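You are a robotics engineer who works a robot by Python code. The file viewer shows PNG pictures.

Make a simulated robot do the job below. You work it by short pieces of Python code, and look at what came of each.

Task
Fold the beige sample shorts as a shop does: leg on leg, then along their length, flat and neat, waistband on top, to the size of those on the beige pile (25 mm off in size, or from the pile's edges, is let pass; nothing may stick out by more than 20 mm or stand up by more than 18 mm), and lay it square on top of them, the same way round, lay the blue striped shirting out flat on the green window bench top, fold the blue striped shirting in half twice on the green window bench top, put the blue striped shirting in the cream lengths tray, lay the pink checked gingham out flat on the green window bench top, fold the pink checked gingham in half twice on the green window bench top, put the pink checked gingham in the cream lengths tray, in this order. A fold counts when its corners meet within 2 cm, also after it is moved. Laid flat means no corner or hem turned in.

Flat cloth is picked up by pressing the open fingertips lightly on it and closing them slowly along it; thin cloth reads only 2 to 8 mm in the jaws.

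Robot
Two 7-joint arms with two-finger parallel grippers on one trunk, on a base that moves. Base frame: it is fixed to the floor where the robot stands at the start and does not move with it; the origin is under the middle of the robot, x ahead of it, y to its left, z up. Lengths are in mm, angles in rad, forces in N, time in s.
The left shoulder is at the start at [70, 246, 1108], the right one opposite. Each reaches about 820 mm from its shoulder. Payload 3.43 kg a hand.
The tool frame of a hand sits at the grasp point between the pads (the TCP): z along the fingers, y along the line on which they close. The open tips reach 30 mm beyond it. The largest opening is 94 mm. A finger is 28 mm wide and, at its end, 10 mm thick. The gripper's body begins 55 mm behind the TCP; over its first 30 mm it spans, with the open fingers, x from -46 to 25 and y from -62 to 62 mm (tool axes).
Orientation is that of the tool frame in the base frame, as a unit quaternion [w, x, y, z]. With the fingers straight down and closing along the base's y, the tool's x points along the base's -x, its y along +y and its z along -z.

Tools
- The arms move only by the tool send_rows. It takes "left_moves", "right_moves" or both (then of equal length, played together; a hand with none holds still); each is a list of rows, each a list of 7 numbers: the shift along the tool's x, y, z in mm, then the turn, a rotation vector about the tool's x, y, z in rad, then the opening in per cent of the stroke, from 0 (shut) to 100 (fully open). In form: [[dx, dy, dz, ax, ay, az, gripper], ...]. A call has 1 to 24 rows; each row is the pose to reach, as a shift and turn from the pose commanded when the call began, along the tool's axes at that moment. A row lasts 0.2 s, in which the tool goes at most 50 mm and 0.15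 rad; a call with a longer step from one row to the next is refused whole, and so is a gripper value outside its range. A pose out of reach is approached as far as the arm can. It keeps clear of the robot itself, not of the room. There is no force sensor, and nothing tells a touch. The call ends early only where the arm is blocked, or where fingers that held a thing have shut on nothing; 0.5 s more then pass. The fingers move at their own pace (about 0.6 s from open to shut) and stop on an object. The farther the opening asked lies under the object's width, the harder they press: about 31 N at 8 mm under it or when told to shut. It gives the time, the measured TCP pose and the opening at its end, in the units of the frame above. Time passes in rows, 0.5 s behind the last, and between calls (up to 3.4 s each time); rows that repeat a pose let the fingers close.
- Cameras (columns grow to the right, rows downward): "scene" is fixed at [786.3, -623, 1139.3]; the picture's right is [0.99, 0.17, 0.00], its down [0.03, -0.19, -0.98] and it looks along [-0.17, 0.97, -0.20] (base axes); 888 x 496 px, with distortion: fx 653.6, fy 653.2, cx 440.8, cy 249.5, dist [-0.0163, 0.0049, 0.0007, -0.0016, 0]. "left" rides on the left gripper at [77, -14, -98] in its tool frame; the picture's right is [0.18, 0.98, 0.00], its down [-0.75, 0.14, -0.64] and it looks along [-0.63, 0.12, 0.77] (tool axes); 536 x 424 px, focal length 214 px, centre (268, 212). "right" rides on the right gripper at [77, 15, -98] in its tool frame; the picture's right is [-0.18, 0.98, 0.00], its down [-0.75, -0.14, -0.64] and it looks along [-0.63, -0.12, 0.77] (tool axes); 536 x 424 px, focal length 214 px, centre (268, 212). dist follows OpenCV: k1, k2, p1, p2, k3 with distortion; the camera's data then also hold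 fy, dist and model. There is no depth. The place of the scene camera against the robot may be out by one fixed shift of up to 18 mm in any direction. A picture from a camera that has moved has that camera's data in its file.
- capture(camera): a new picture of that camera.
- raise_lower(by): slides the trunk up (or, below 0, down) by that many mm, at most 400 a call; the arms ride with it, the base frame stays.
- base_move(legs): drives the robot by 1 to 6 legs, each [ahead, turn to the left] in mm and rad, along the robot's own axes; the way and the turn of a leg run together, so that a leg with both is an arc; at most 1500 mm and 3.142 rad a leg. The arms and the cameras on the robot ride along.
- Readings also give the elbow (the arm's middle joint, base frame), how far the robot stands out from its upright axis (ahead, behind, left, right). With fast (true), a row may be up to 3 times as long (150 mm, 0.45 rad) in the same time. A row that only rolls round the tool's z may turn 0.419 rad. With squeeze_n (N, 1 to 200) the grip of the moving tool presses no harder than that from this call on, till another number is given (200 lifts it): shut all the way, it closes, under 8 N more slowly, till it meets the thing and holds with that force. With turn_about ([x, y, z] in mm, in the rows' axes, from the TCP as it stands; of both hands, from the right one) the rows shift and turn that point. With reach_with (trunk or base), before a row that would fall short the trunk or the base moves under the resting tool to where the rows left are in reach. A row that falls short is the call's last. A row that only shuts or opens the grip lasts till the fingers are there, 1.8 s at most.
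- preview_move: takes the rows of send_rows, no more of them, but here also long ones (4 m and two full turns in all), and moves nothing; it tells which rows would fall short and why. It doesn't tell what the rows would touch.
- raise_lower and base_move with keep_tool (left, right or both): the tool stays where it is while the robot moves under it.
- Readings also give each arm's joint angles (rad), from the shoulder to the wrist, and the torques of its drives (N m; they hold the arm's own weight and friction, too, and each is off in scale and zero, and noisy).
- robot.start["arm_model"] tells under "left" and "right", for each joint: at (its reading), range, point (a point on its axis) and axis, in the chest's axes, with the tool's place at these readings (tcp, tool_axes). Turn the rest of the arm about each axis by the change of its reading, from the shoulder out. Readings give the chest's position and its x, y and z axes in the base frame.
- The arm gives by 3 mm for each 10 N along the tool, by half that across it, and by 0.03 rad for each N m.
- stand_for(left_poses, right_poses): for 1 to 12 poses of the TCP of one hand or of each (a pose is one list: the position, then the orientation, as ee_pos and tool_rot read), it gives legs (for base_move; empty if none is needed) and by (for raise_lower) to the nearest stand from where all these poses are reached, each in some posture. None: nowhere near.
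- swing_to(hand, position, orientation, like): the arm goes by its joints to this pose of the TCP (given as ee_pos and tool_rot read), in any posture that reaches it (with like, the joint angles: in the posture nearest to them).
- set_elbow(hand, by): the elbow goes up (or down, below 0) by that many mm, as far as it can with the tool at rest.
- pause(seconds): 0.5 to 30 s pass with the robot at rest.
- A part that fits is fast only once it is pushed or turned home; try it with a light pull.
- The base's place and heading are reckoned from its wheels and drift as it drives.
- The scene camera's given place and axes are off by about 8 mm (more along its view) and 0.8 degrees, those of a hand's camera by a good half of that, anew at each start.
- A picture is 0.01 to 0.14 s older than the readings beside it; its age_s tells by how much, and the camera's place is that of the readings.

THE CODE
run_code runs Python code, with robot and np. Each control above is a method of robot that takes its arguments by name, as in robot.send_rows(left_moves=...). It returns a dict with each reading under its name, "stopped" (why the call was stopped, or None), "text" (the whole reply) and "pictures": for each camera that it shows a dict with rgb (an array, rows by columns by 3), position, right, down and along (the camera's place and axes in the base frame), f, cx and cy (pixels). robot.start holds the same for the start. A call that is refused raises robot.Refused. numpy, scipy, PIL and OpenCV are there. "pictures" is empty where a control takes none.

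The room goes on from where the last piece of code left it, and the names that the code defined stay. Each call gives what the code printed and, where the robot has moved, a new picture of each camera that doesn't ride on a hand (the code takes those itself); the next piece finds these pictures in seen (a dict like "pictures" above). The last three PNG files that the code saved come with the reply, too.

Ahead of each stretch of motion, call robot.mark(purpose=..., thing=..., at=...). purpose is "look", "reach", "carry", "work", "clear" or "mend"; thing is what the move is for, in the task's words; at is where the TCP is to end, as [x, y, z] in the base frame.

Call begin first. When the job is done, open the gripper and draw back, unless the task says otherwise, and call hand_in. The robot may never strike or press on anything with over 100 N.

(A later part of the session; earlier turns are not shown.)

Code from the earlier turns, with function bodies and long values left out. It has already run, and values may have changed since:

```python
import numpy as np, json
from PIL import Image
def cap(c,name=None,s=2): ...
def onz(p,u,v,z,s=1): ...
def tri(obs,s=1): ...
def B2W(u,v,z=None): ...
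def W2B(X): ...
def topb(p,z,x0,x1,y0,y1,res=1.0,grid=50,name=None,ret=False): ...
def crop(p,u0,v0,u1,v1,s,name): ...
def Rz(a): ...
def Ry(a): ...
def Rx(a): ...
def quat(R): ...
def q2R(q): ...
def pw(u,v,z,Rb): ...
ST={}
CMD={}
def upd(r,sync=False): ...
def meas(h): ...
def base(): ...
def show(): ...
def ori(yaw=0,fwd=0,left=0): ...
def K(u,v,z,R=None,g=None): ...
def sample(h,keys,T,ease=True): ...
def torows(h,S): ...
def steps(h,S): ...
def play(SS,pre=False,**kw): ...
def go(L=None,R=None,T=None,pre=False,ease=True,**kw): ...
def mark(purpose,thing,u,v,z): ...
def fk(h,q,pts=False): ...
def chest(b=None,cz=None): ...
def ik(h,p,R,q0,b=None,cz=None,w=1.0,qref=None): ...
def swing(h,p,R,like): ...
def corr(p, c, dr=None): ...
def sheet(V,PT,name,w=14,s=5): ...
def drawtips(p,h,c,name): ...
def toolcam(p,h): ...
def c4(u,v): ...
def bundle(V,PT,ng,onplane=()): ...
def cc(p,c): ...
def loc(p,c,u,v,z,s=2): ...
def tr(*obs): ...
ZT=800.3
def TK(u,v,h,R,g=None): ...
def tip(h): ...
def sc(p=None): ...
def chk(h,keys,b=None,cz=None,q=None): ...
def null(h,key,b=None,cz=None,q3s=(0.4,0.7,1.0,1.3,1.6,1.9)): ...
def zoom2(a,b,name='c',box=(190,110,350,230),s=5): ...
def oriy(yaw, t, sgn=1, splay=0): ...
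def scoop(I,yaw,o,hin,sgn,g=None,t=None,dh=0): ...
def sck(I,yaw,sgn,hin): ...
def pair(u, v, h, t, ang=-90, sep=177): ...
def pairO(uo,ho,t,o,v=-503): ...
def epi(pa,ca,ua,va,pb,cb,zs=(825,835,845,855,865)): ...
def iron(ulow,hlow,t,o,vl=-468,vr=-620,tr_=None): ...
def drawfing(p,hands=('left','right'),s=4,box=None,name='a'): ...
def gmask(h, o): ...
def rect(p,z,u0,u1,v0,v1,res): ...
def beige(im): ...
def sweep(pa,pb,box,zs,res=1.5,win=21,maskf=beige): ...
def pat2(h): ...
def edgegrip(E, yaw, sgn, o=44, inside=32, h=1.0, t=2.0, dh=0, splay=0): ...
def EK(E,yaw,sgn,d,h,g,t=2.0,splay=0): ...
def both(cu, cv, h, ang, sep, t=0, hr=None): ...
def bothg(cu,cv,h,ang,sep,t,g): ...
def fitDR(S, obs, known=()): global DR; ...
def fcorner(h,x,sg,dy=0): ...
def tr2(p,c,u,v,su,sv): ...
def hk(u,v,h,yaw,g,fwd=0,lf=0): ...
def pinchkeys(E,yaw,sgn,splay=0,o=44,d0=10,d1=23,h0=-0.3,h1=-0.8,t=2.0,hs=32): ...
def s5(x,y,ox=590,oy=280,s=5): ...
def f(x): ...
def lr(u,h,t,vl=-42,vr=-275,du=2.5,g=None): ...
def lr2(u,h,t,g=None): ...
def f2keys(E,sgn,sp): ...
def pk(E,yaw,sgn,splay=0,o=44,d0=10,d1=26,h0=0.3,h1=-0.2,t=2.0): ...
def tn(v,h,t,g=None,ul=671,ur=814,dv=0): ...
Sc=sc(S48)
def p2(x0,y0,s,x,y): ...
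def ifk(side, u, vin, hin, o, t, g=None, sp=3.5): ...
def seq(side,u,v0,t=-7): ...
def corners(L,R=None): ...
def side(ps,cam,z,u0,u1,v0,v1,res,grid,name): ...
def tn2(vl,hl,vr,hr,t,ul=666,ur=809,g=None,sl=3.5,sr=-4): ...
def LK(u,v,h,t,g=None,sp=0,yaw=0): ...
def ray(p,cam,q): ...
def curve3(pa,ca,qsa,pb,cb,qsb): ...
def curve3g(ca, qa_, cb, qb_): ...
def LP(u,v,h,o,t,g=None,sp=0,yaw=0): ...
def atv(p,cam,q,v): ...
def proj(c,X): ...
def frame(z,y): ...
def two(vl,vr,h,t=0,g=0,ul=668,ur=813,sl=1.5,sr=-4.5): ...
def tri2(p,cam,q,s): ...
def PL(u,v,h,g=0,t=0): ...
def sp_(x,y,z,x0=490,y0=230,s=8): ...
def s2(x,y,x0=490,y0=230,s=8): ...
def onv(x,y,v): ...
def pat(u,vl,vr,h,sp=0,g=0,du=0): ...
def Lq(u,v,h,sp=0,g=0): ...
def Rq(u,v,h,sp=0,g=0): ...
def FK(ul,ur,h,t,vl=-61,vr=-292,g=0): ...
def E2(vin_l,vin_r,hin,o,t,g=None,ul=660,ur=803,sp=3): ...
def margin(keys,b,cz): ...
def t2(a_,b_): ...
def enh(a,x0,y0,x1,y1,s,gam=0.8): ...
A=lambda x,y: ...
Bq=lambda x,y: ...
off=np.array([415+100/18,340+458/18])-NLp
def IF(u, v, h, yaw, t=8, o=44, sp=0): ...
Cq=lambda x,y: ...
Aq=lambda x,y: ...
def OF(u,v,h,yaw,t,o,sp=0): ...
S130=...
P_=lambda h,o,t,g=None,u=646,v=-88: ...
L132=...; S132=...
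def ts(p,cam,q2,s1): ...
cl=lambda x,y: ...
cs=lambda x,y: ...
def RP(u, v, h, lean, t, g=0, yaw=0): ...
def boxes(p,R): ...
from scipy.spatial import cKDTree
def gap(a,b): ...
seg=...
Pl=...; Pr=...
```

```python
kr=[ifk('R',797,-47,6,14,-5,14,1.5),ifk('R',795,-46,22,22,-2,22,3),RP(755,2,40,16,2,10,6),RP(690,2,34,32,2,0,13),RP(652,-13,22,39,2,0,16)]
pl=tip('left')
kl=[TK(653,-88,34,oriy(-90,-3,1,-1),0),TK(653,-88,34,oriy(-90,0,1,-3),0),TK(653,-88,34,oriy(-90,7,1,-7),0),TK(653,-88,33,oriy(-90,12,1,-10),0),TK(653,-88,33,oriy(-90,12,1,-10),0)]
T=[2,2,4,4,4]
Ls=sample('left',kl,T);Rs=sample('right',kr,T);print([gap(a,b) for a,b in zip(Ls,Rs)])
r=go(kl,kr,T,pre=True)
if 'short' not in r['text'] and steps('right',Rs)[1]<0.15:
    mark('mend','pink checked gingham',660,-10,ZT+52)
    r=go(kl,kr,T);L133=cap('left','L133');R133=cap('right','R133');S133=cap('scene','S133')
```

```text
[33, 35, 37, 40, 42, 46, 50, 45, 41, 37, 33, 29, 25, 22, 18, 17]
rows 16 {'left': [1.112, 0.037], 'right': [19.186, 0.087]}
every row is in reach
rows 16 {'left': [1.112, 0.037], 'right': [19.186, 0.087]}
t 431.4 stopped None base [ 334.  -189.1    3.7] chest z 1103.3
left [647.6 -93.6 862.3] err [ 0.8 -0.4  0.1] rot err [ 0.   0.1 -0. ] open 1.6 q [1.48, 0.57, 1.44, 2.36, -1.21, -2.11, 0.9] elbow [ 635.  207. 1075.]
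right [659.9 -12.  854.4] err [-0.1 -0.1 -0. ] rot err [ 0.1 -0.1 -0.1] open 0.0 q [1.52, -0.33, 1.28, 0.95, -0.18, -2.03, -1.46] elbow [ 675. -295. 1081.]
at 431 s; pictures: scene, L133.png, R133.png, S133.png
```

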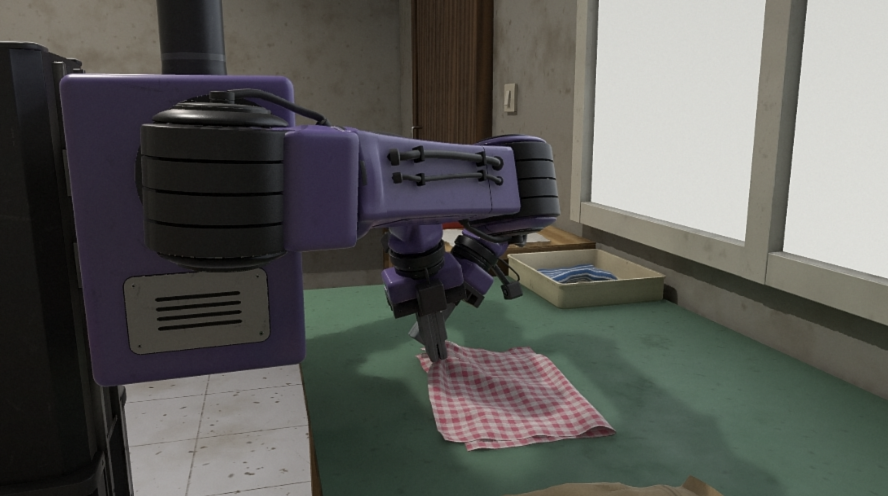

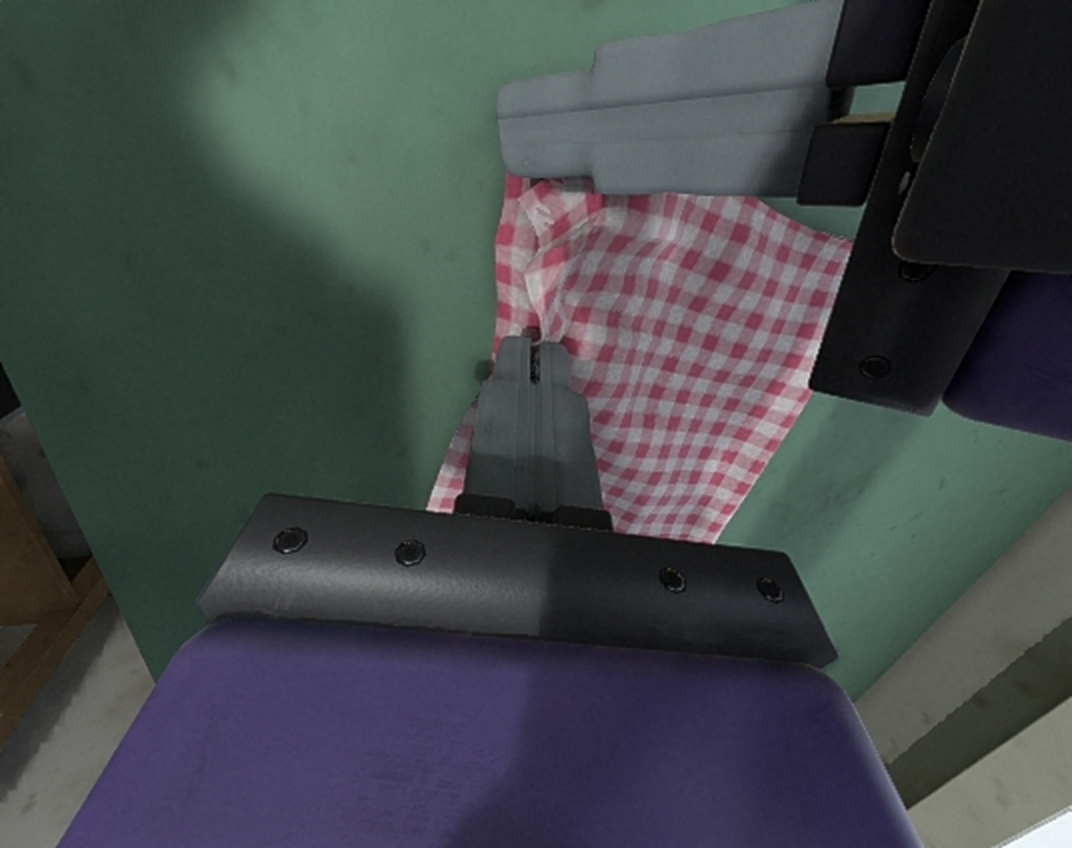

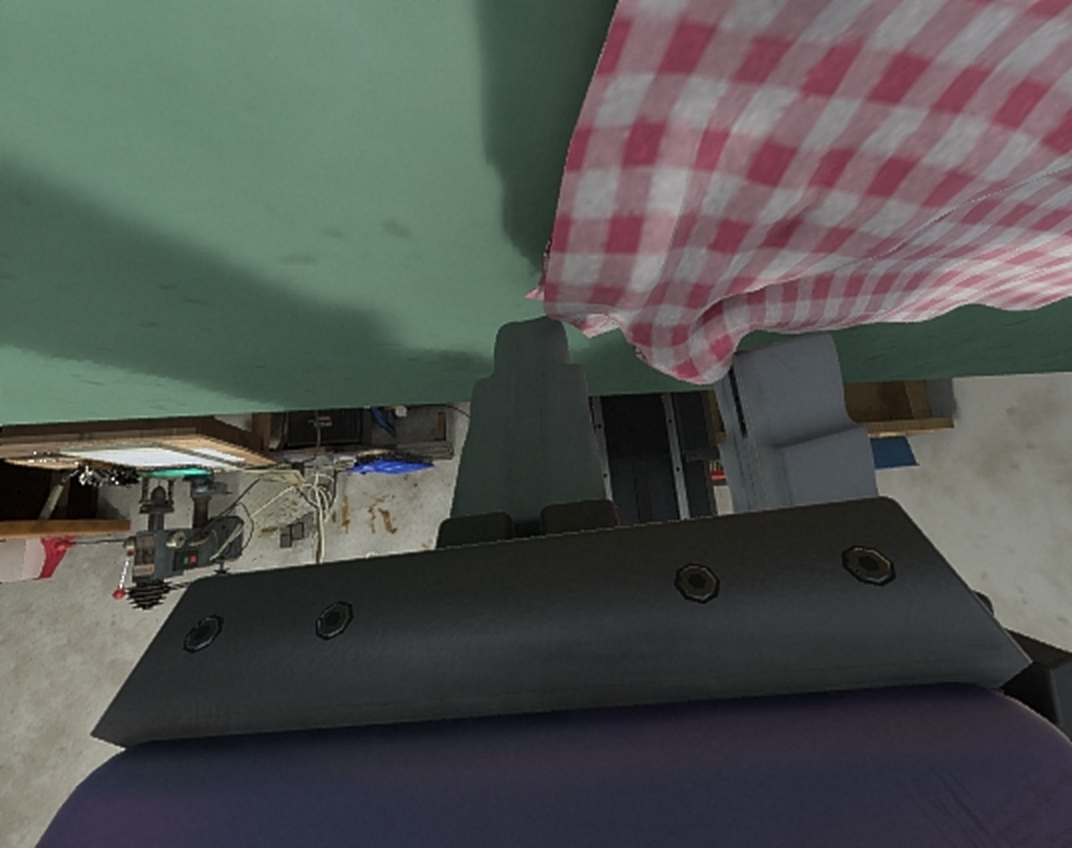

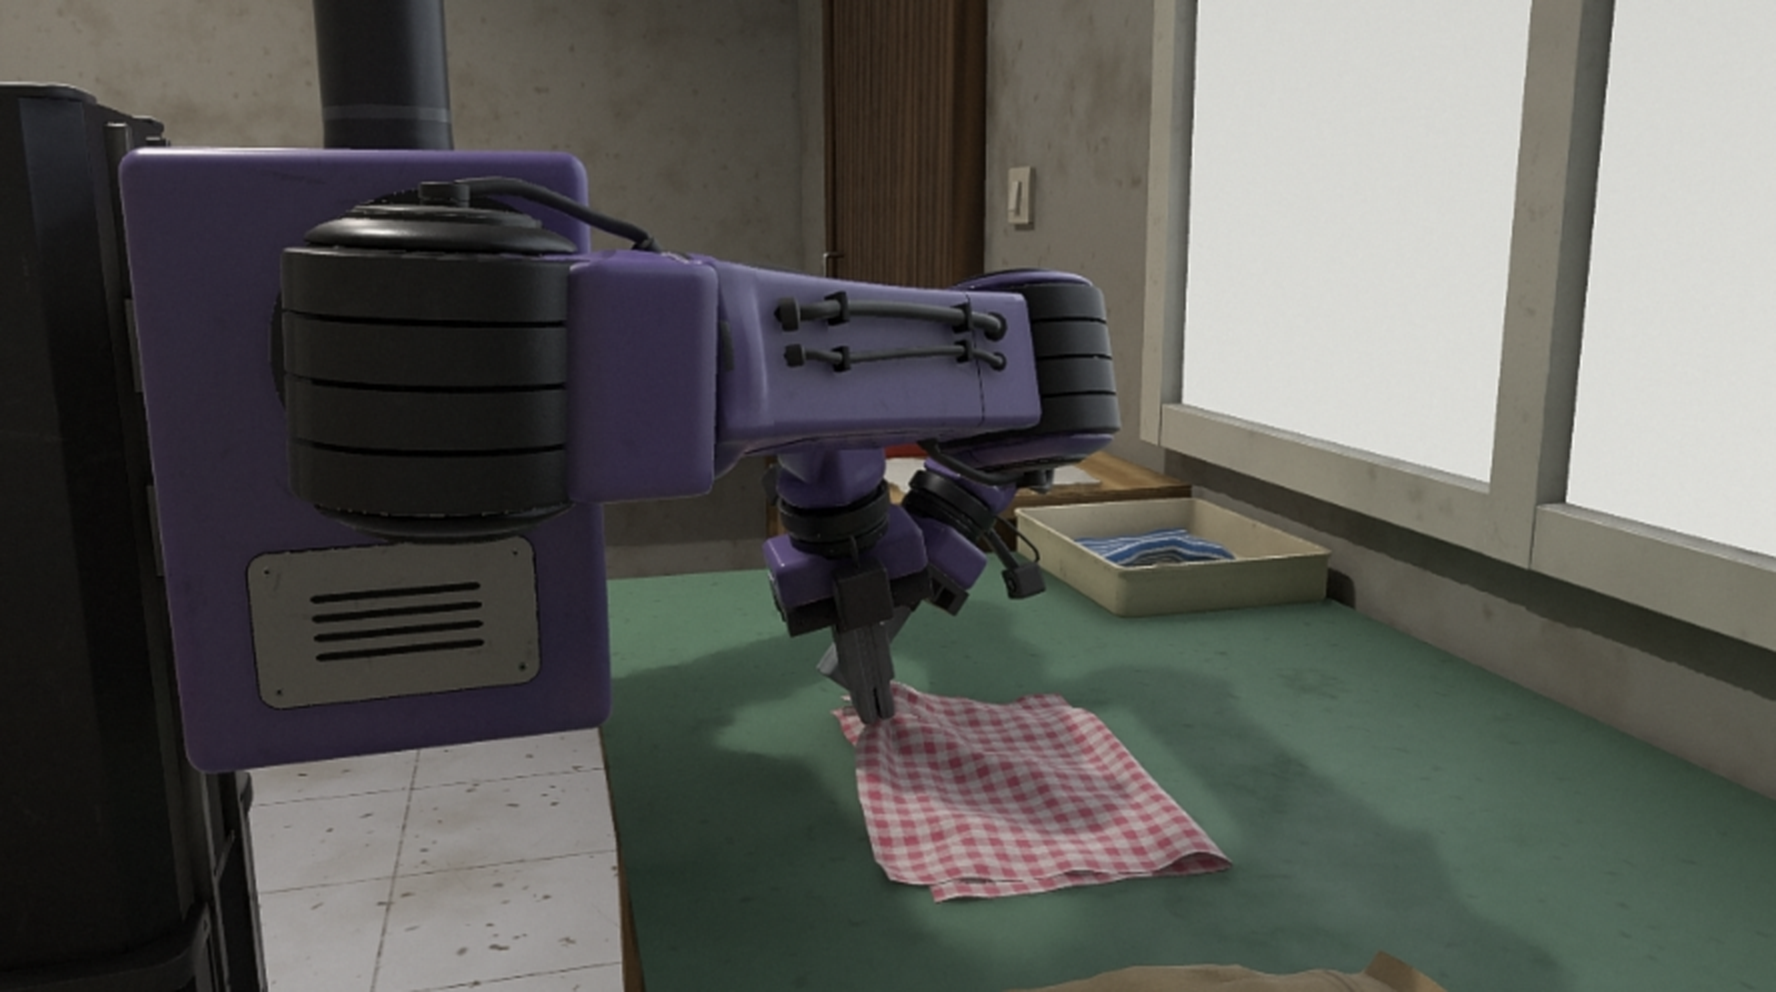

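```python
print('NL',ts(R133,'right',(526,295),(416.3,355.6)))
print('tip',t2((R133,'right',590,336),(L133,'left',519,196)))
crop(R133,245,115,375,200,8,'c1');crop(L133,240,80,320,175,10,'c2');crop(S133,405,325,470,385,15,'c3')
```

```text
NL (array([640.2, -13.9,   8.5]), [0.5, 0.5])
tip (array([642.6, -33.6,  24.8]), [0.8, 0.8])
at 431 s; pictures: c1.png, c2.png, c3.png
```

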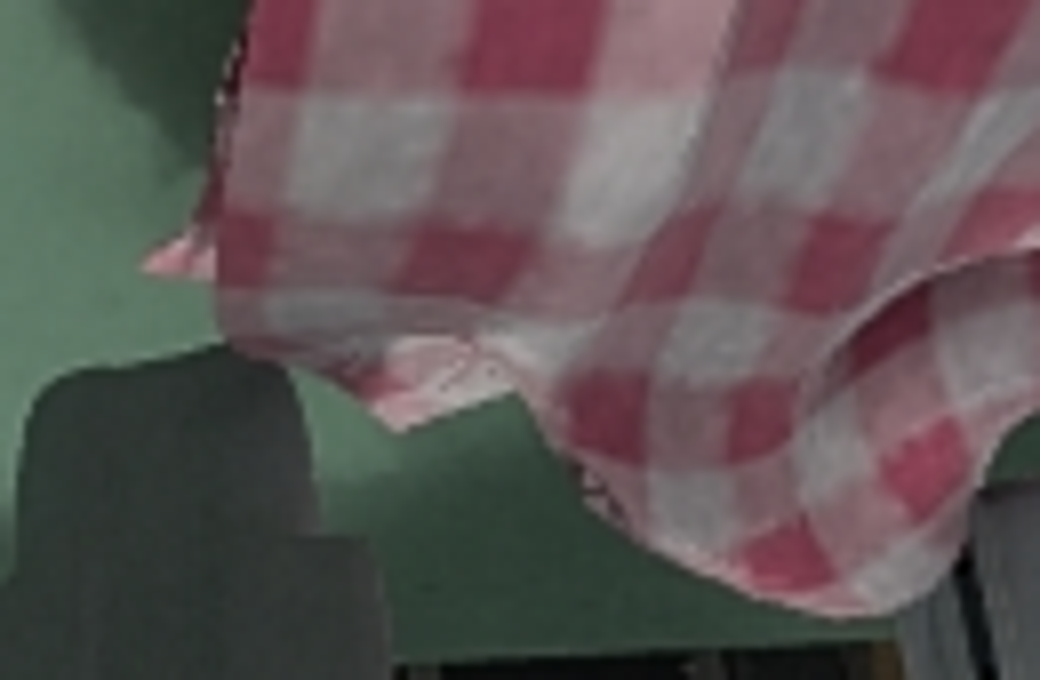

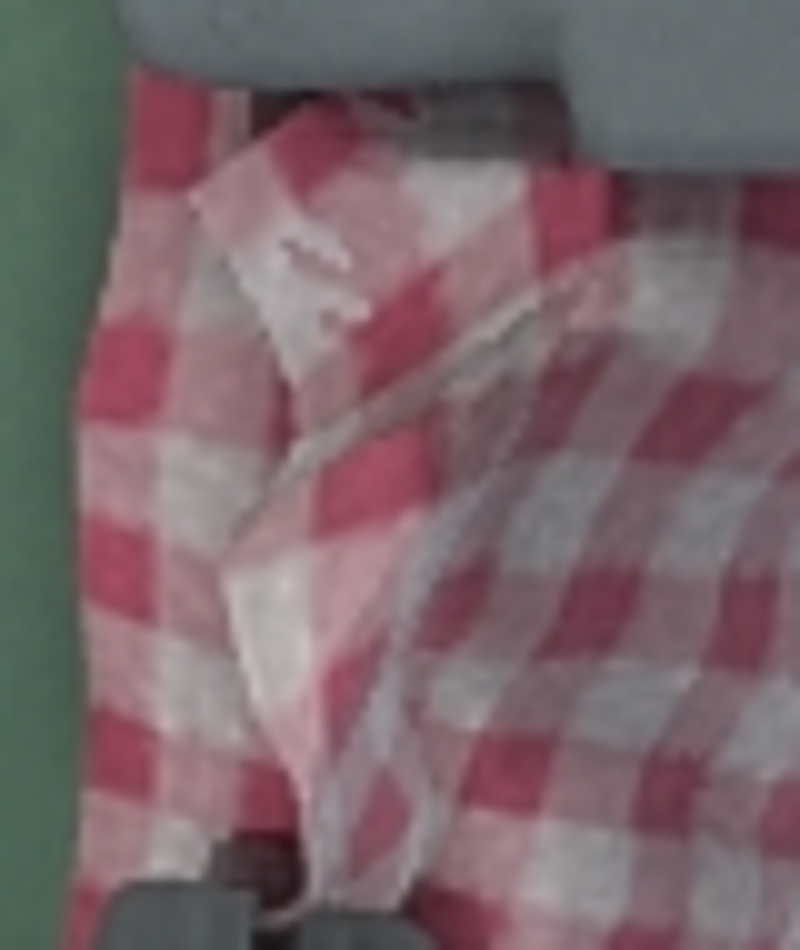

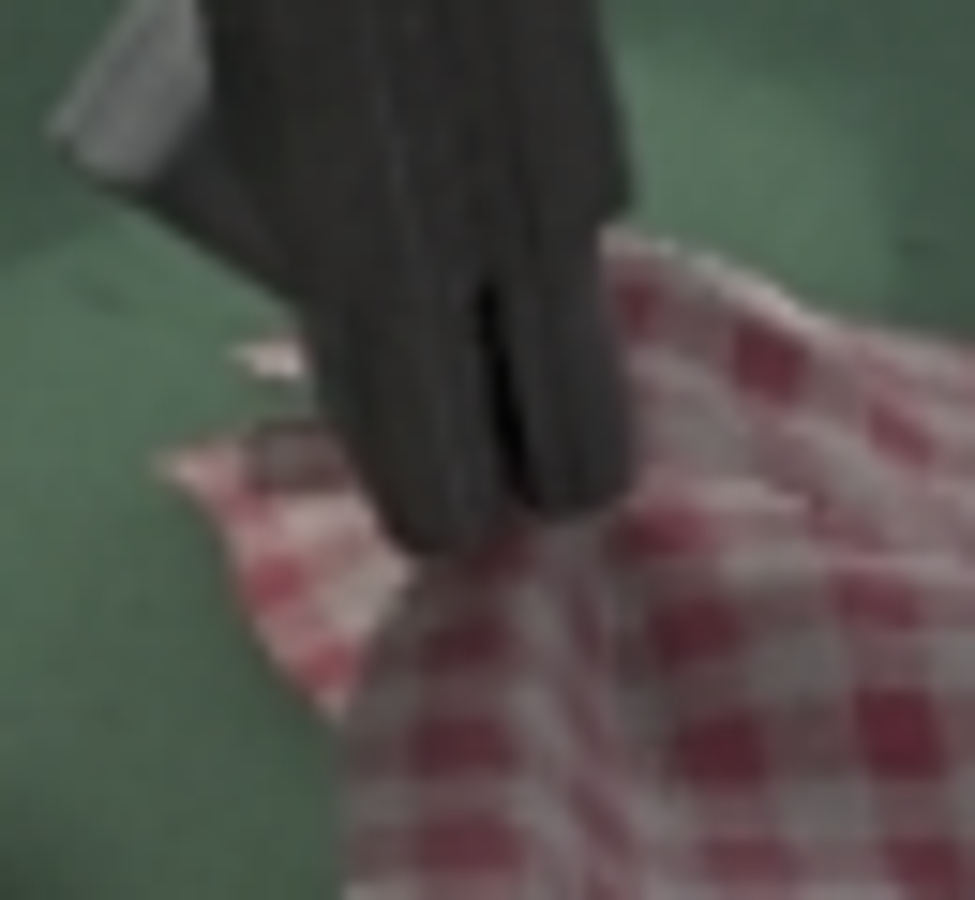

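```python
kr=[RP(649,-15.5,8,39,2,0,16),RP(648,-17,-1.2,39,2,0,16)]
r=go(None,kr,[2,3],pre=True)
if 'short' not in r['text']:
    mark('mend','pink checked gingham',656,-15,ZT+31)
    r=go(None,kr,[2,3]);L134=cap('left','L134')
    kl=[TK(650,-100,46,oriy(-90,12,1,-10),0)]
    mark('mend','pink checked gingham',644,-105,ZT+75)
    r=go(kl,None,[4]);L135=cap('left','L135');R135=cap('right','R135');S135=cap('scene','S135')
    crop(L134,240,60,330,175,8,'c1');crop(L135,240,60,330,175,8,'c2');crop(S135,405,325,470,385,15,'c3')
```

```text
rows 5 {'right': [7.293, 0.0]}
every row is in reach
rows 5 {'right': [7.293, 0.0]}
t 432.6 stopped None base [ 334.1 -189.1    3.7] chest z 1103.4
left [647.5 -93.7 862.5] err [ 0.6 -0.5  0.3] rot err [ 0.   0.1 -0. ] open 1.6 q [1.48, 0.57, 1.44, 2.36, -1.21, -2.11, 0.9] elbow [ 635.  207. 1075.]
right [656.6 -15.7 833.5] err [0.6 0.2 2.3] rot err [ 0.1 -0.  -0.1] open 0.0 q [1.48, -0.33, 1.26, 0.96, -0.22, -1.98, -1.5] elbow [ 675. -297. 1071.]
rows 4 {'left': [5.439, 0.0]}
t 433.8 stopped None base [ 334.1 -189.1    3.7] chest z 1103.3
left [ 644.  -105.3  874.5] err [ 0.1 -0.1 -0.7] rot err [ 0.   0.1 -0. ] open 1.6 q [1.52, 0.52, 1.44, 2.35, -1.15, -2.12, 0.94] elbow [ 644.  194. 1087.]
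right [656.5 -15.9 833.5] err [0.5 0.  2.3] rot err [ 0.1 -0.  -0.1] open 0.0 q [1.48, -0.32, 1.26, 0.96, -0.22, -1.98, -1.5] elbow [ 675. -297. 1071.]
at 434 s; pictures: scene, c1.png, c2.png, c3.png
```

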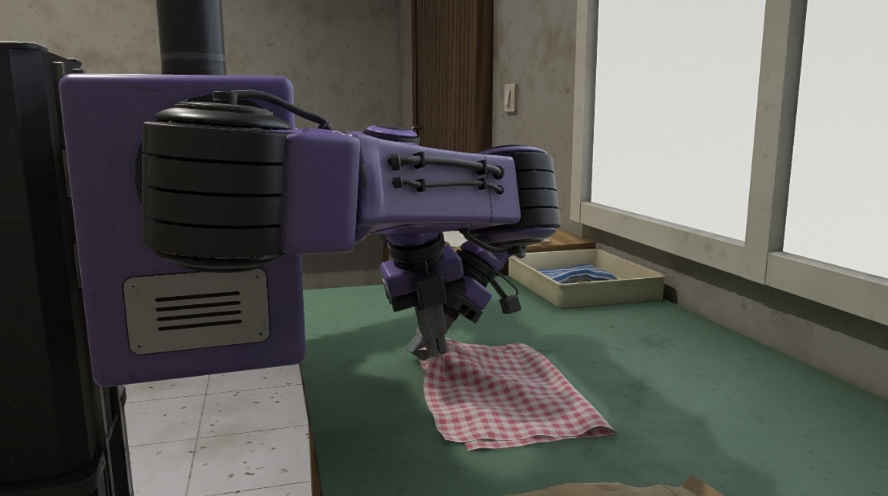

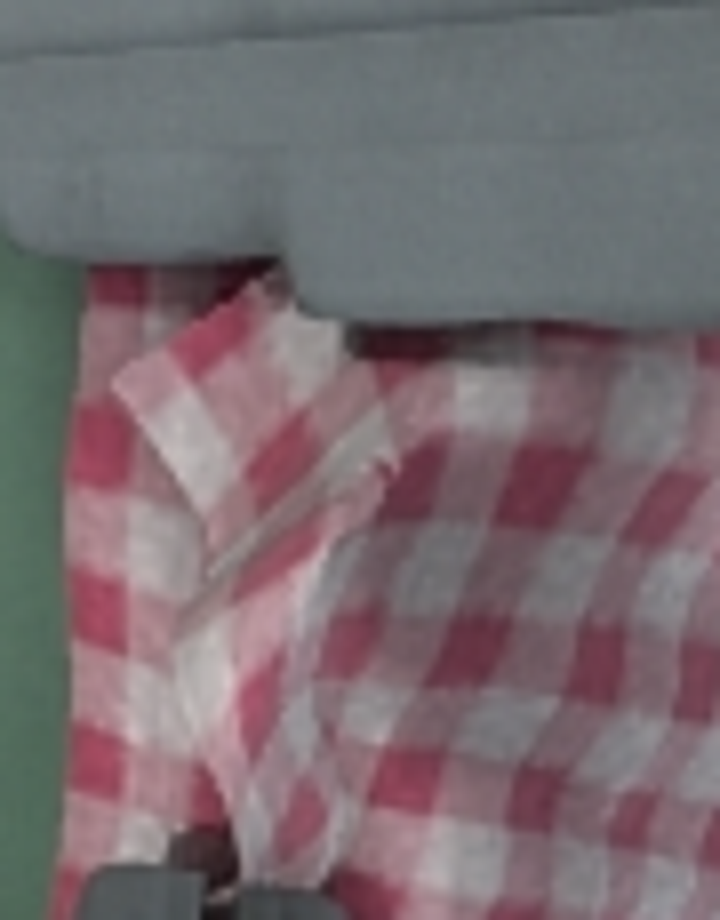

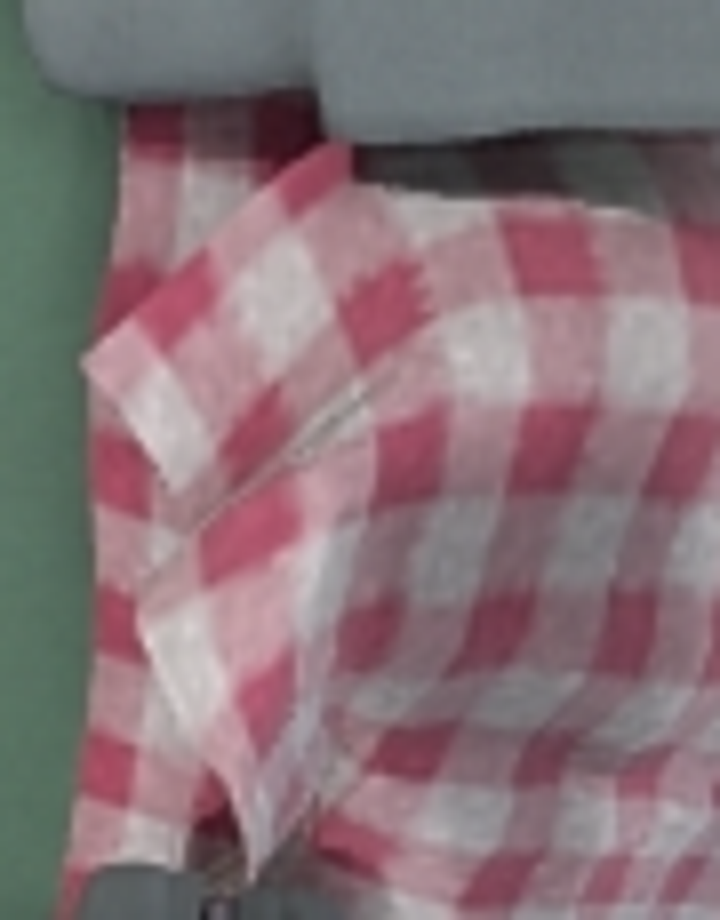

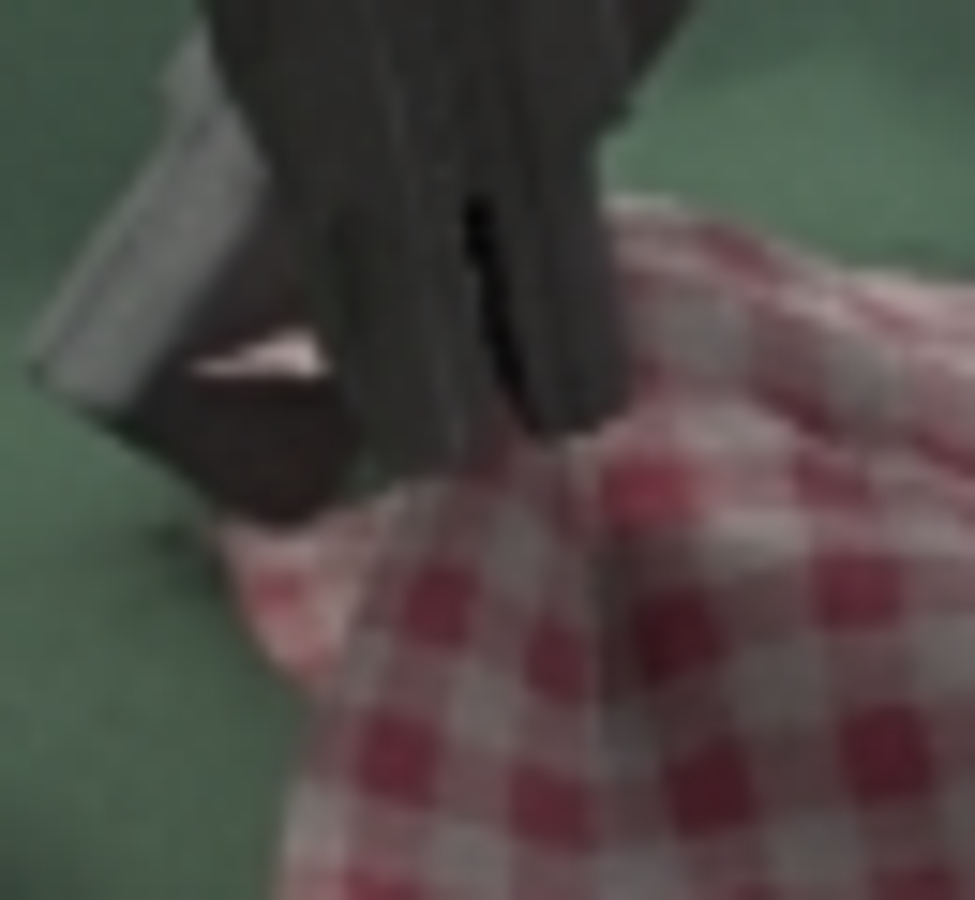

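```python
crop(R135,250,100,430,215,6,'c1');Image.fromarray(L135['rgb']).resize((1072,848),Image.LANCZOS).save('c2.png');crop(S135,400,320,630,460,5,'c3')
print('tip',ts(L135,'left',p2(240,60,8,84,360),(405+188/15,325+370/15)))
```

```text
tip (array([635.1, -51.1,  31.1]), [0.5, 0.5])
at 434 s; pictures: c1.png, c2.png, c3.png
```

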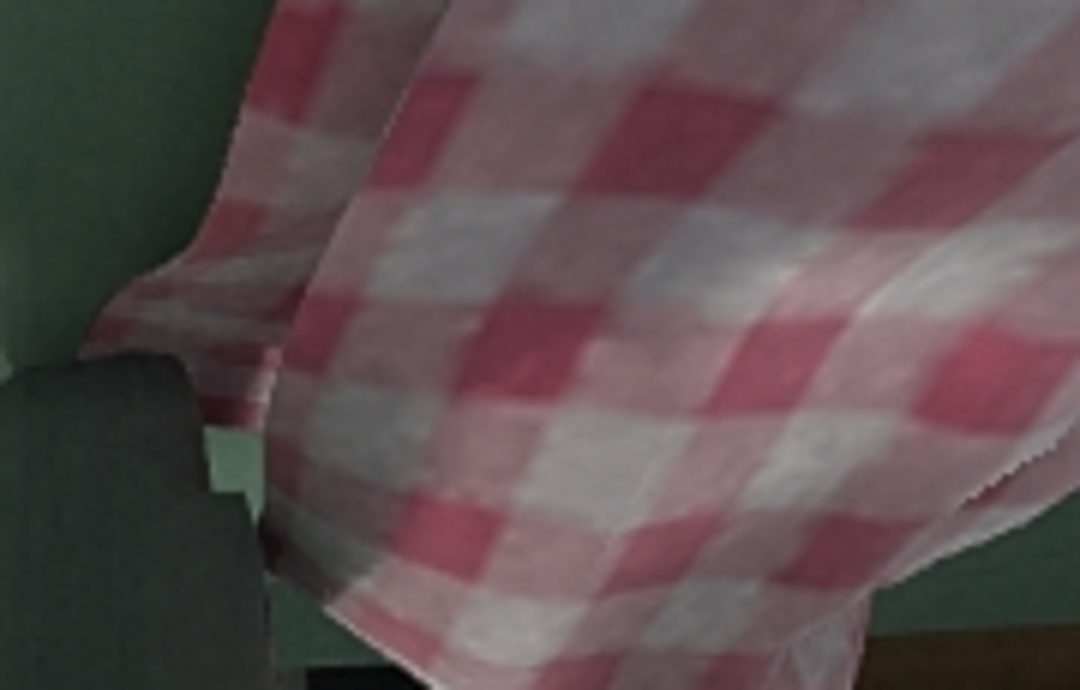

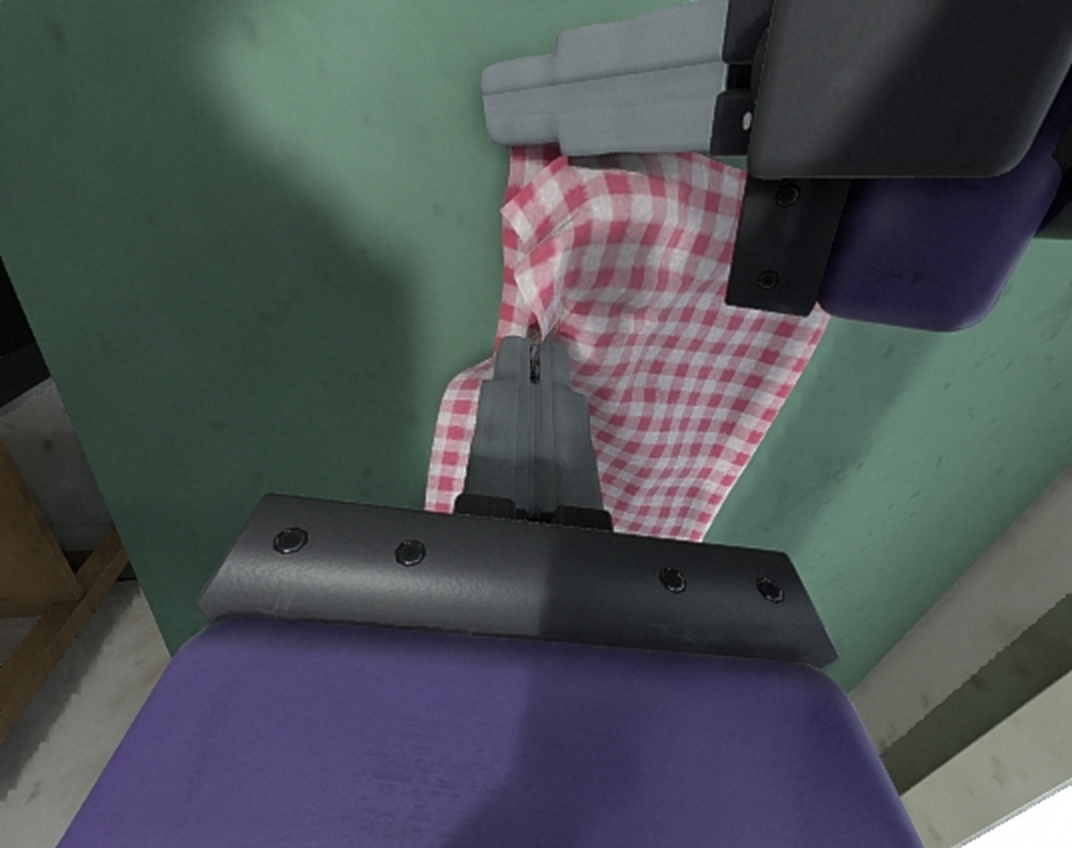

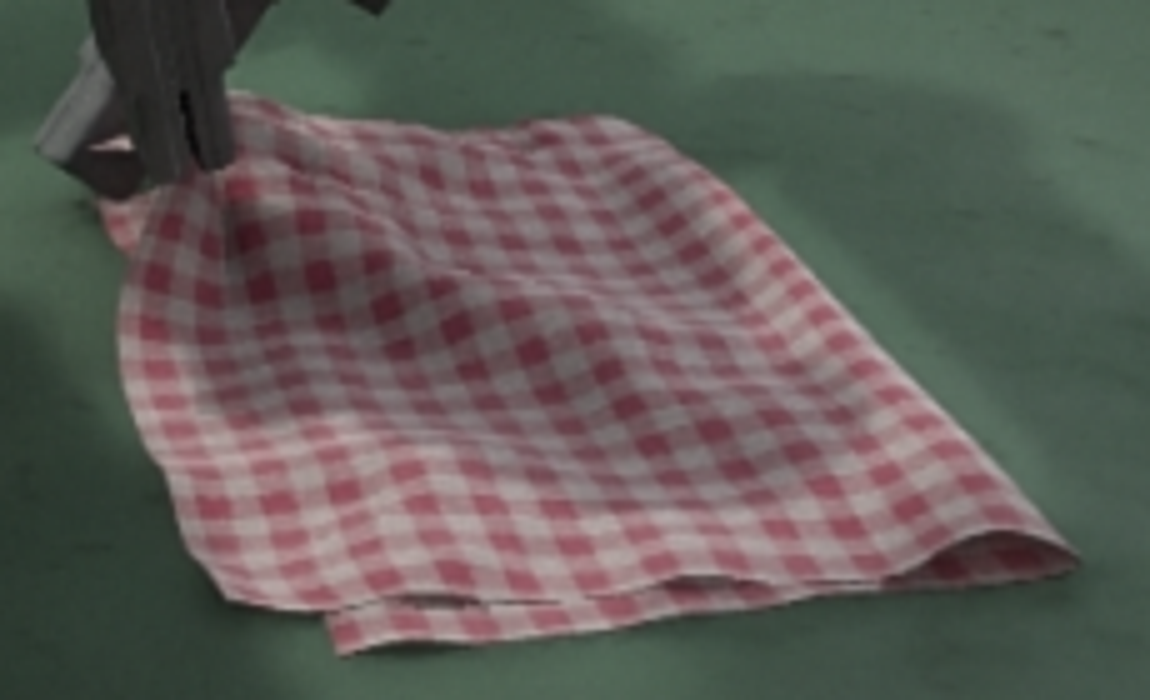

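```python
sc=lambda x,y,h:W2B(onz(Sc,2*(x-off[0])+.5,2*(y-off[1])+.5,ZT+h,2)).round(1)
print('FR',sc(445,440,3),'NR',sc(467.6,451.4,1),'loop',sc(616,432,4),' before: NR',sc(491,456.5,1),'loop',sc(635,427,10))
kr=[RP(655,-10,22,38,2,0,15),RP(735,-10,55,22,0,0,5),TK(785,-110,80,oriy(-25,0,-1,-6),20),TK(725,-235,70,oriy(-65,0,-1,-3),30),TK(628,-266,38,oriy(-92,2,-1,0),36)]
T=[2,4,6,6,6]
Rs=sample('right',kr,T);print([gap(CMD['left'],b) for b in Rs],steps('right',Rs))
r=go(None,kr,T,pre=True)
```

```text
FR [ 618.5 -263.7  803.3] NR [ 636.4 -290.8  801.3] loop [ 807.6 -298.3  804.3]  before: NR [ 657.1 -307.5  801.3] loop [ 827.9 -303.8  810.3]
[36, 31, 30, 32, 40, 47, 51, 55, 57, 55, 56, 54, 51, 43, 39, 44, 50, 50, 46, 42, 40, 41, 43, 44] (np.float64(27.47846641515026), 0.12480624901427921)
rows 24 {'right': [27.478, 0.125]}
every row is in reach
at 434 s; pictures: scene
```

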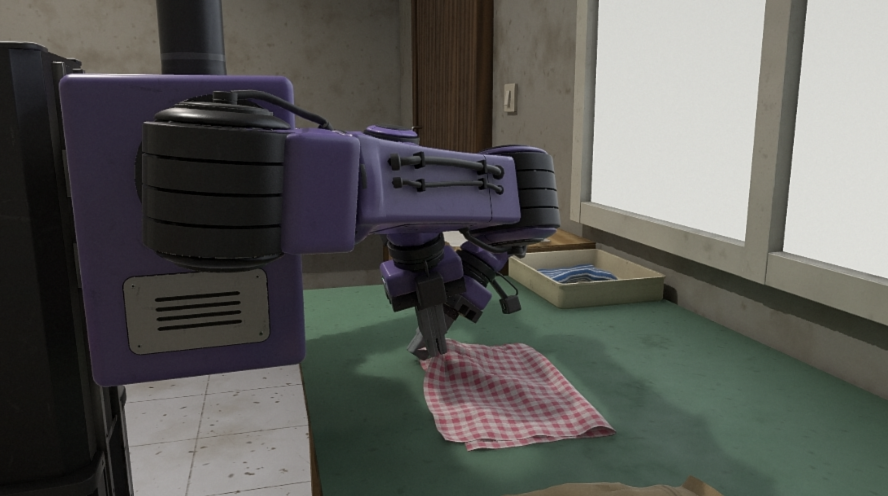

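```python
kr[-1]=TK(626,-254,36,oriy(-92,2,-1,-3),36)
Rs=sample('right',kr,T);print(min(gap(CMD['left'],b) for b in Rs),steps('right',Rs))
r=go(None,kr,T,pre=True)
if 'short' not in r['text']:
    mark('mend','pink checked gingham',626,-254,ZT+66)
    r=go(None,kr,T);L136=cap('left','L136');R136=cap('right','R136');S136=cap('scene','S136')
```

```text
30 (np.float64(28.148174974343448), 0.12494171562488854)
rows 24 {'right': [28.148, 0.125]}
every row is in reach
rows 24 {'right': [28.148, 0.125]}
t 439.1 stopped None base [ 334.1 -189.1    3.7] chest z 1103.6
left [ 644.6 -105.3  875.1] err [ 0.7 -0.1 -0.1] rot err [ 0.   0.1 -0. ] open 1.6 q [1.52, 0.52, 1.45, 2.35, -1.14, -2.12, 0.94] elbow [ 644.  194. 1087.]
right [ 625.1 -256.5  866.2] err [ 0.2 -1.  -0. ] rot err [ 0.3 -0.1 -0.1] open 35.6 q [2.38, 0.38, 0.78, 2.48, -1.16, -0.85, 0.48] elbow [ 630. -507. 1290.]
at 439 s; pictures: scene, L136.png, R136.png, S136.png
```

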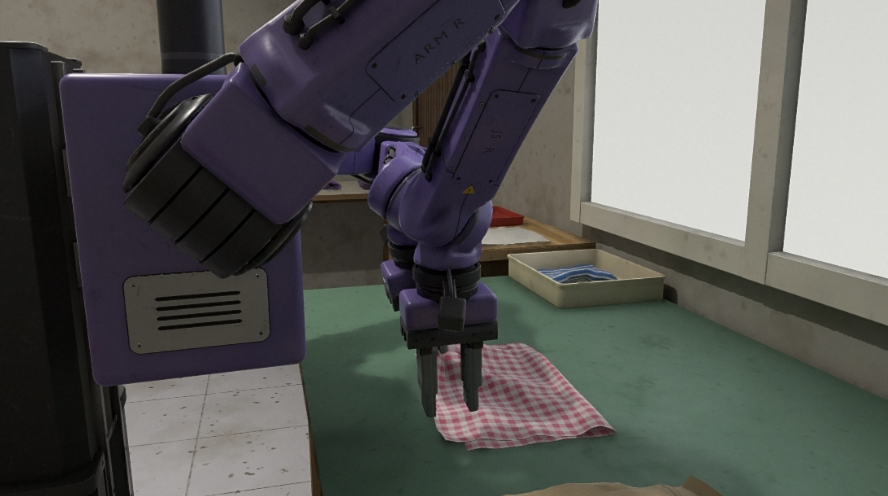

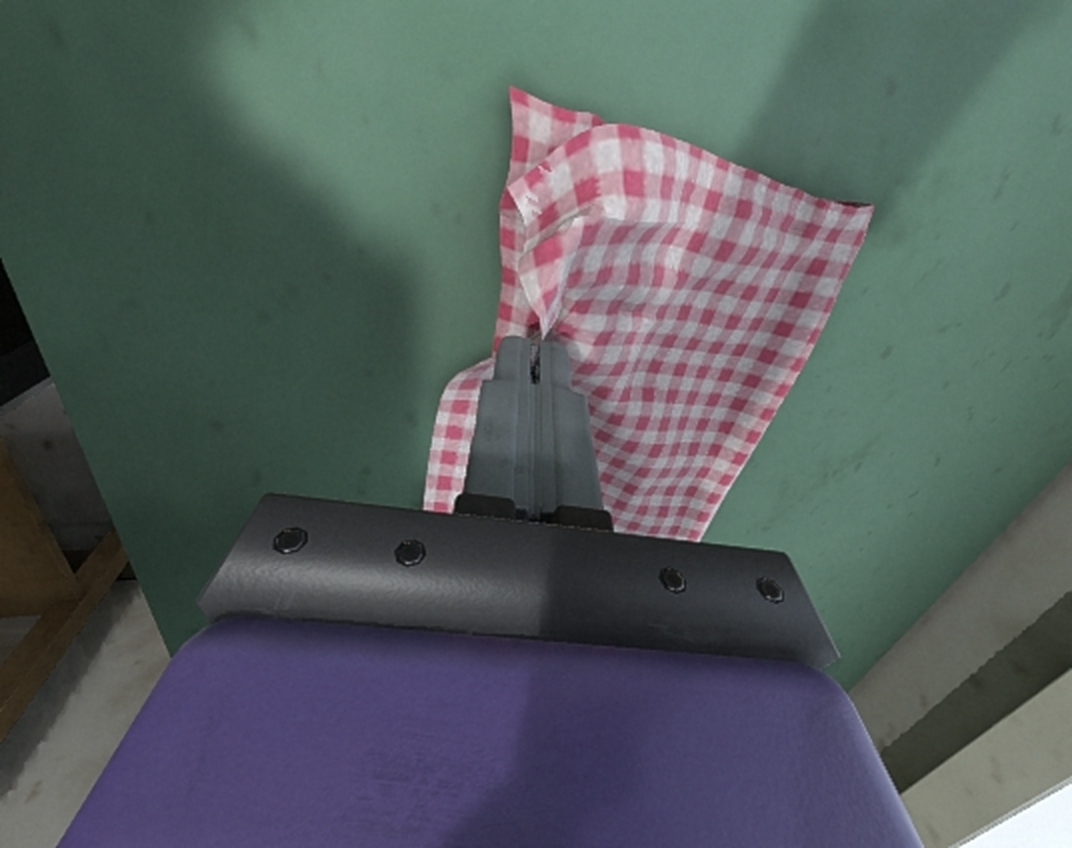

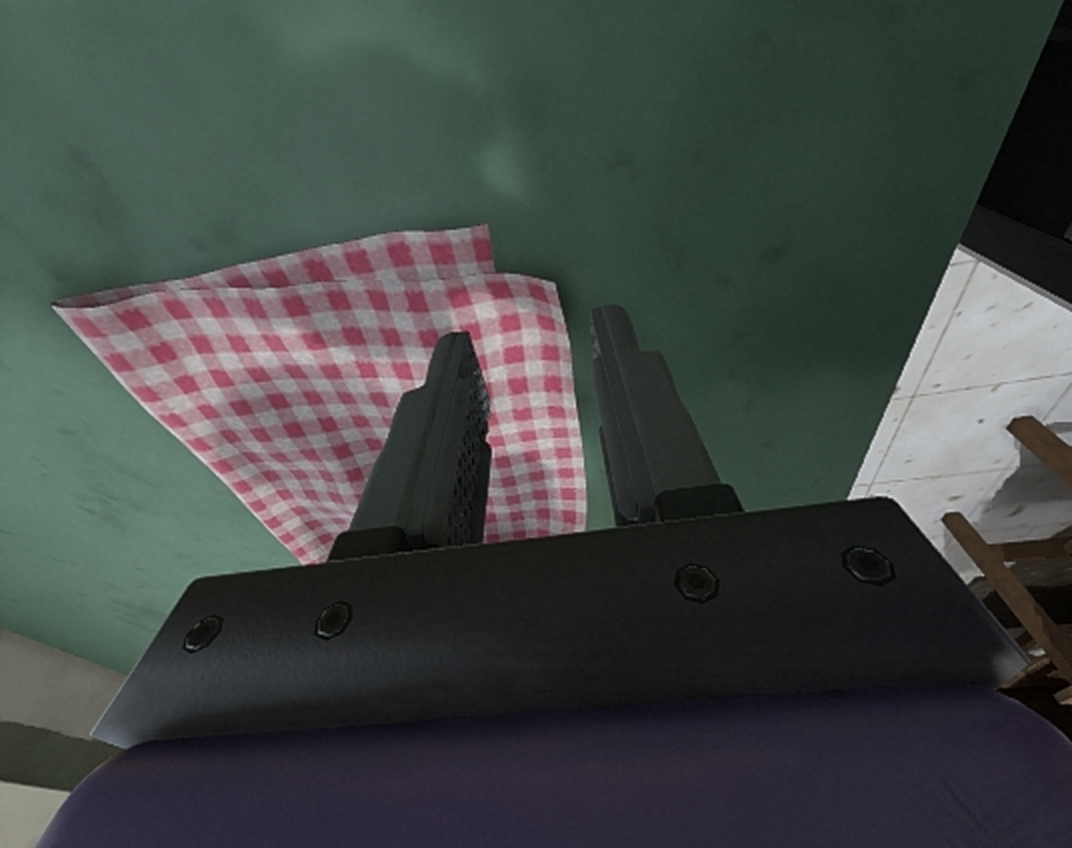

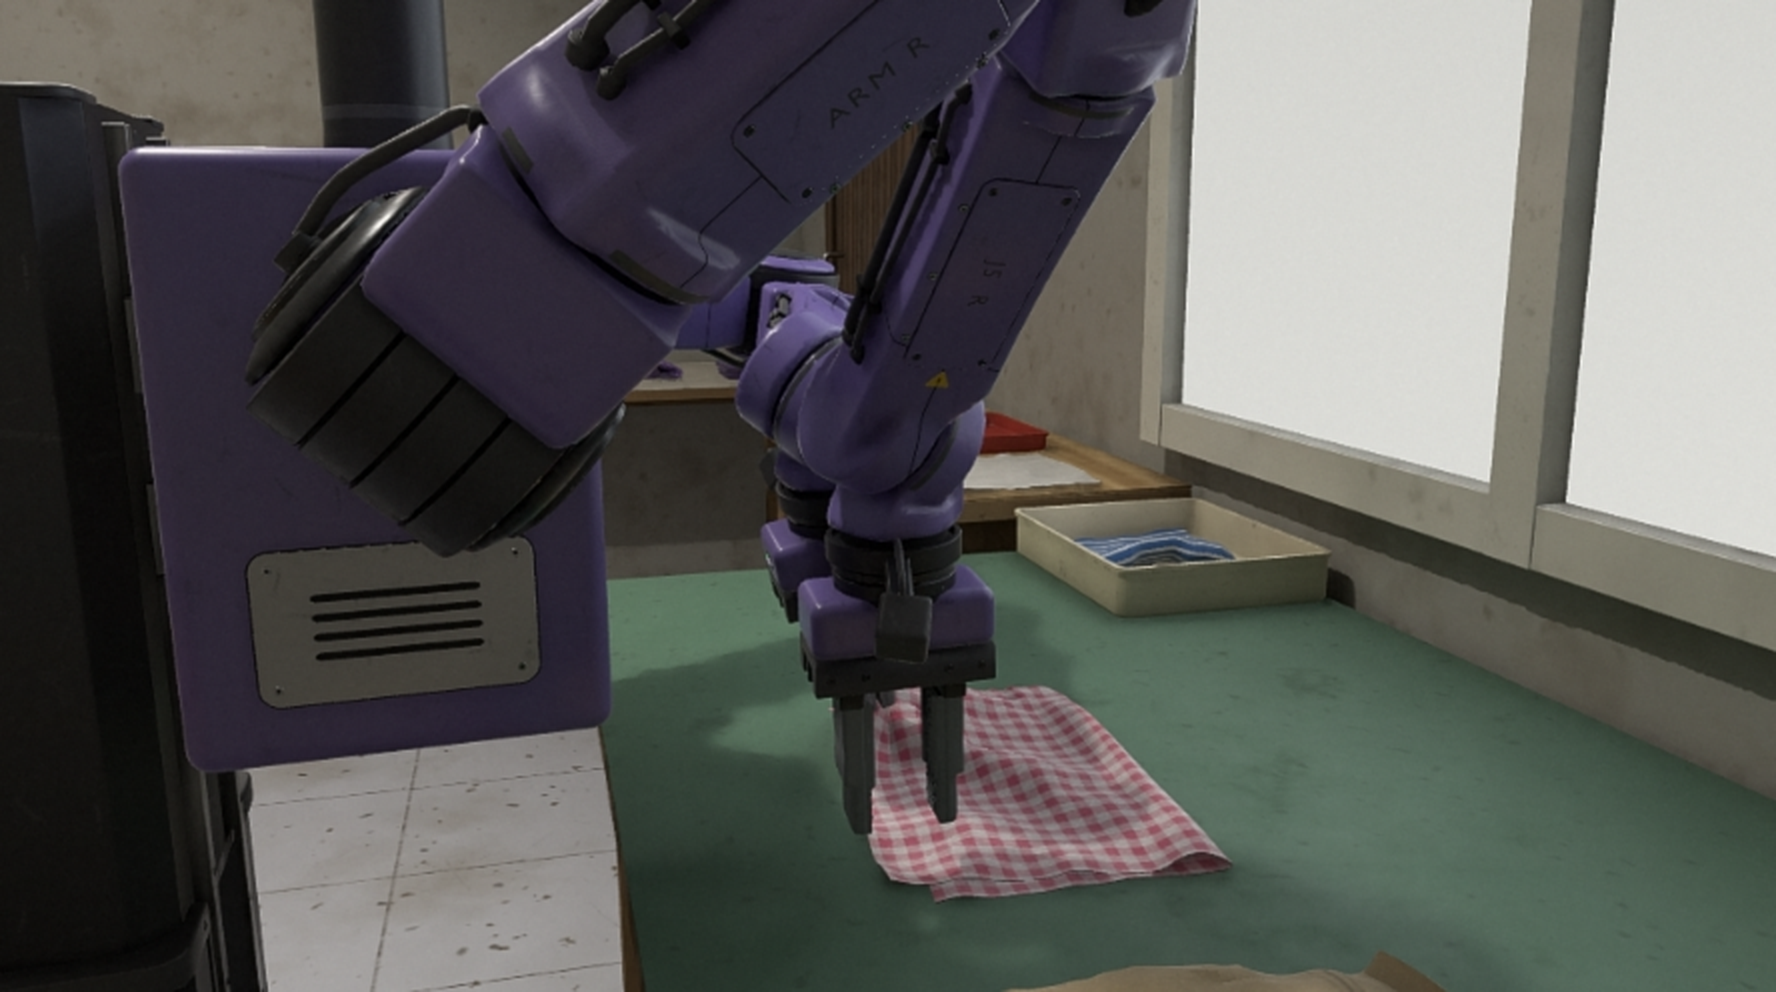

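```python
print('FR',ts(R136,'right',(556,283),(445,440)),'NR',ts(R136,'right',(488,224),(467.6,451.2)),'loopR',ts(R136,'right',(52,305),(616,431.5)))
for q in [(556,283),(566,320),(572,370),(580,420),(587,480),(586,528)]: print(q,loc(R136,'right',*q,ZT+3),loc(R136,'right',*q,ZT+10))
print('NR hem',loc(R136,'right',488,224,ZT+1),loc(R136,'right',494,270,ZT+1))
print('NL',loc(L136,'left',511,85,ZT+4),'hem',loc(L136,'left',500,215,ZT+1),loc(L136,'left',496,340,ZT+1),'loopL',loc(L136,'left',875,206,ZT+6))
crop(R136,200,100,320,220,8,'c1');crop(L136,235,35,335,175,7,'c2')
```

```text
FR (array([ 618.5, -261.8,    2.1]), [0.5, 0.5]) NR (array([ 637.5, -285. ,   -2.1]), [0.6, 0.6]) loopR (array([ 8.111e+02, -2.918e+02,  2.000e-01]), [0.8, 0.8])
(556, 283) [ 618.  -262.1  803.3] [ 617.5 -265.4  810.3]
(566, 320) [ 617.  -246.9  803.3] [ 616.6 -250.9  810.3]
(572, 370) [ 618.5 -223.5  803.3] [ 618.  -228.6  810.3]
(580, 420) [ 619.4 -194.8  803.3] [ 618.9 -201.3  810.3]
(587, 480) [ 622.2 -151.2  803.3] [ 621.5 -159.8  810.3]
(586, 528) [ 628.9 -106.4  803.3] [ 627.9 -117.2  810.3]
NR hem [ 636.3 -285.8  801.3] [ 638.7 -270.4  801.3]
NL [639.1 -15.3 804.3] hem [641.6 -55.2 801.3] [ 647.  -105.9  801.3] loopL [812.1 -23.  806.3]
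at 439 s; pictures: c1.png, c2.png
```

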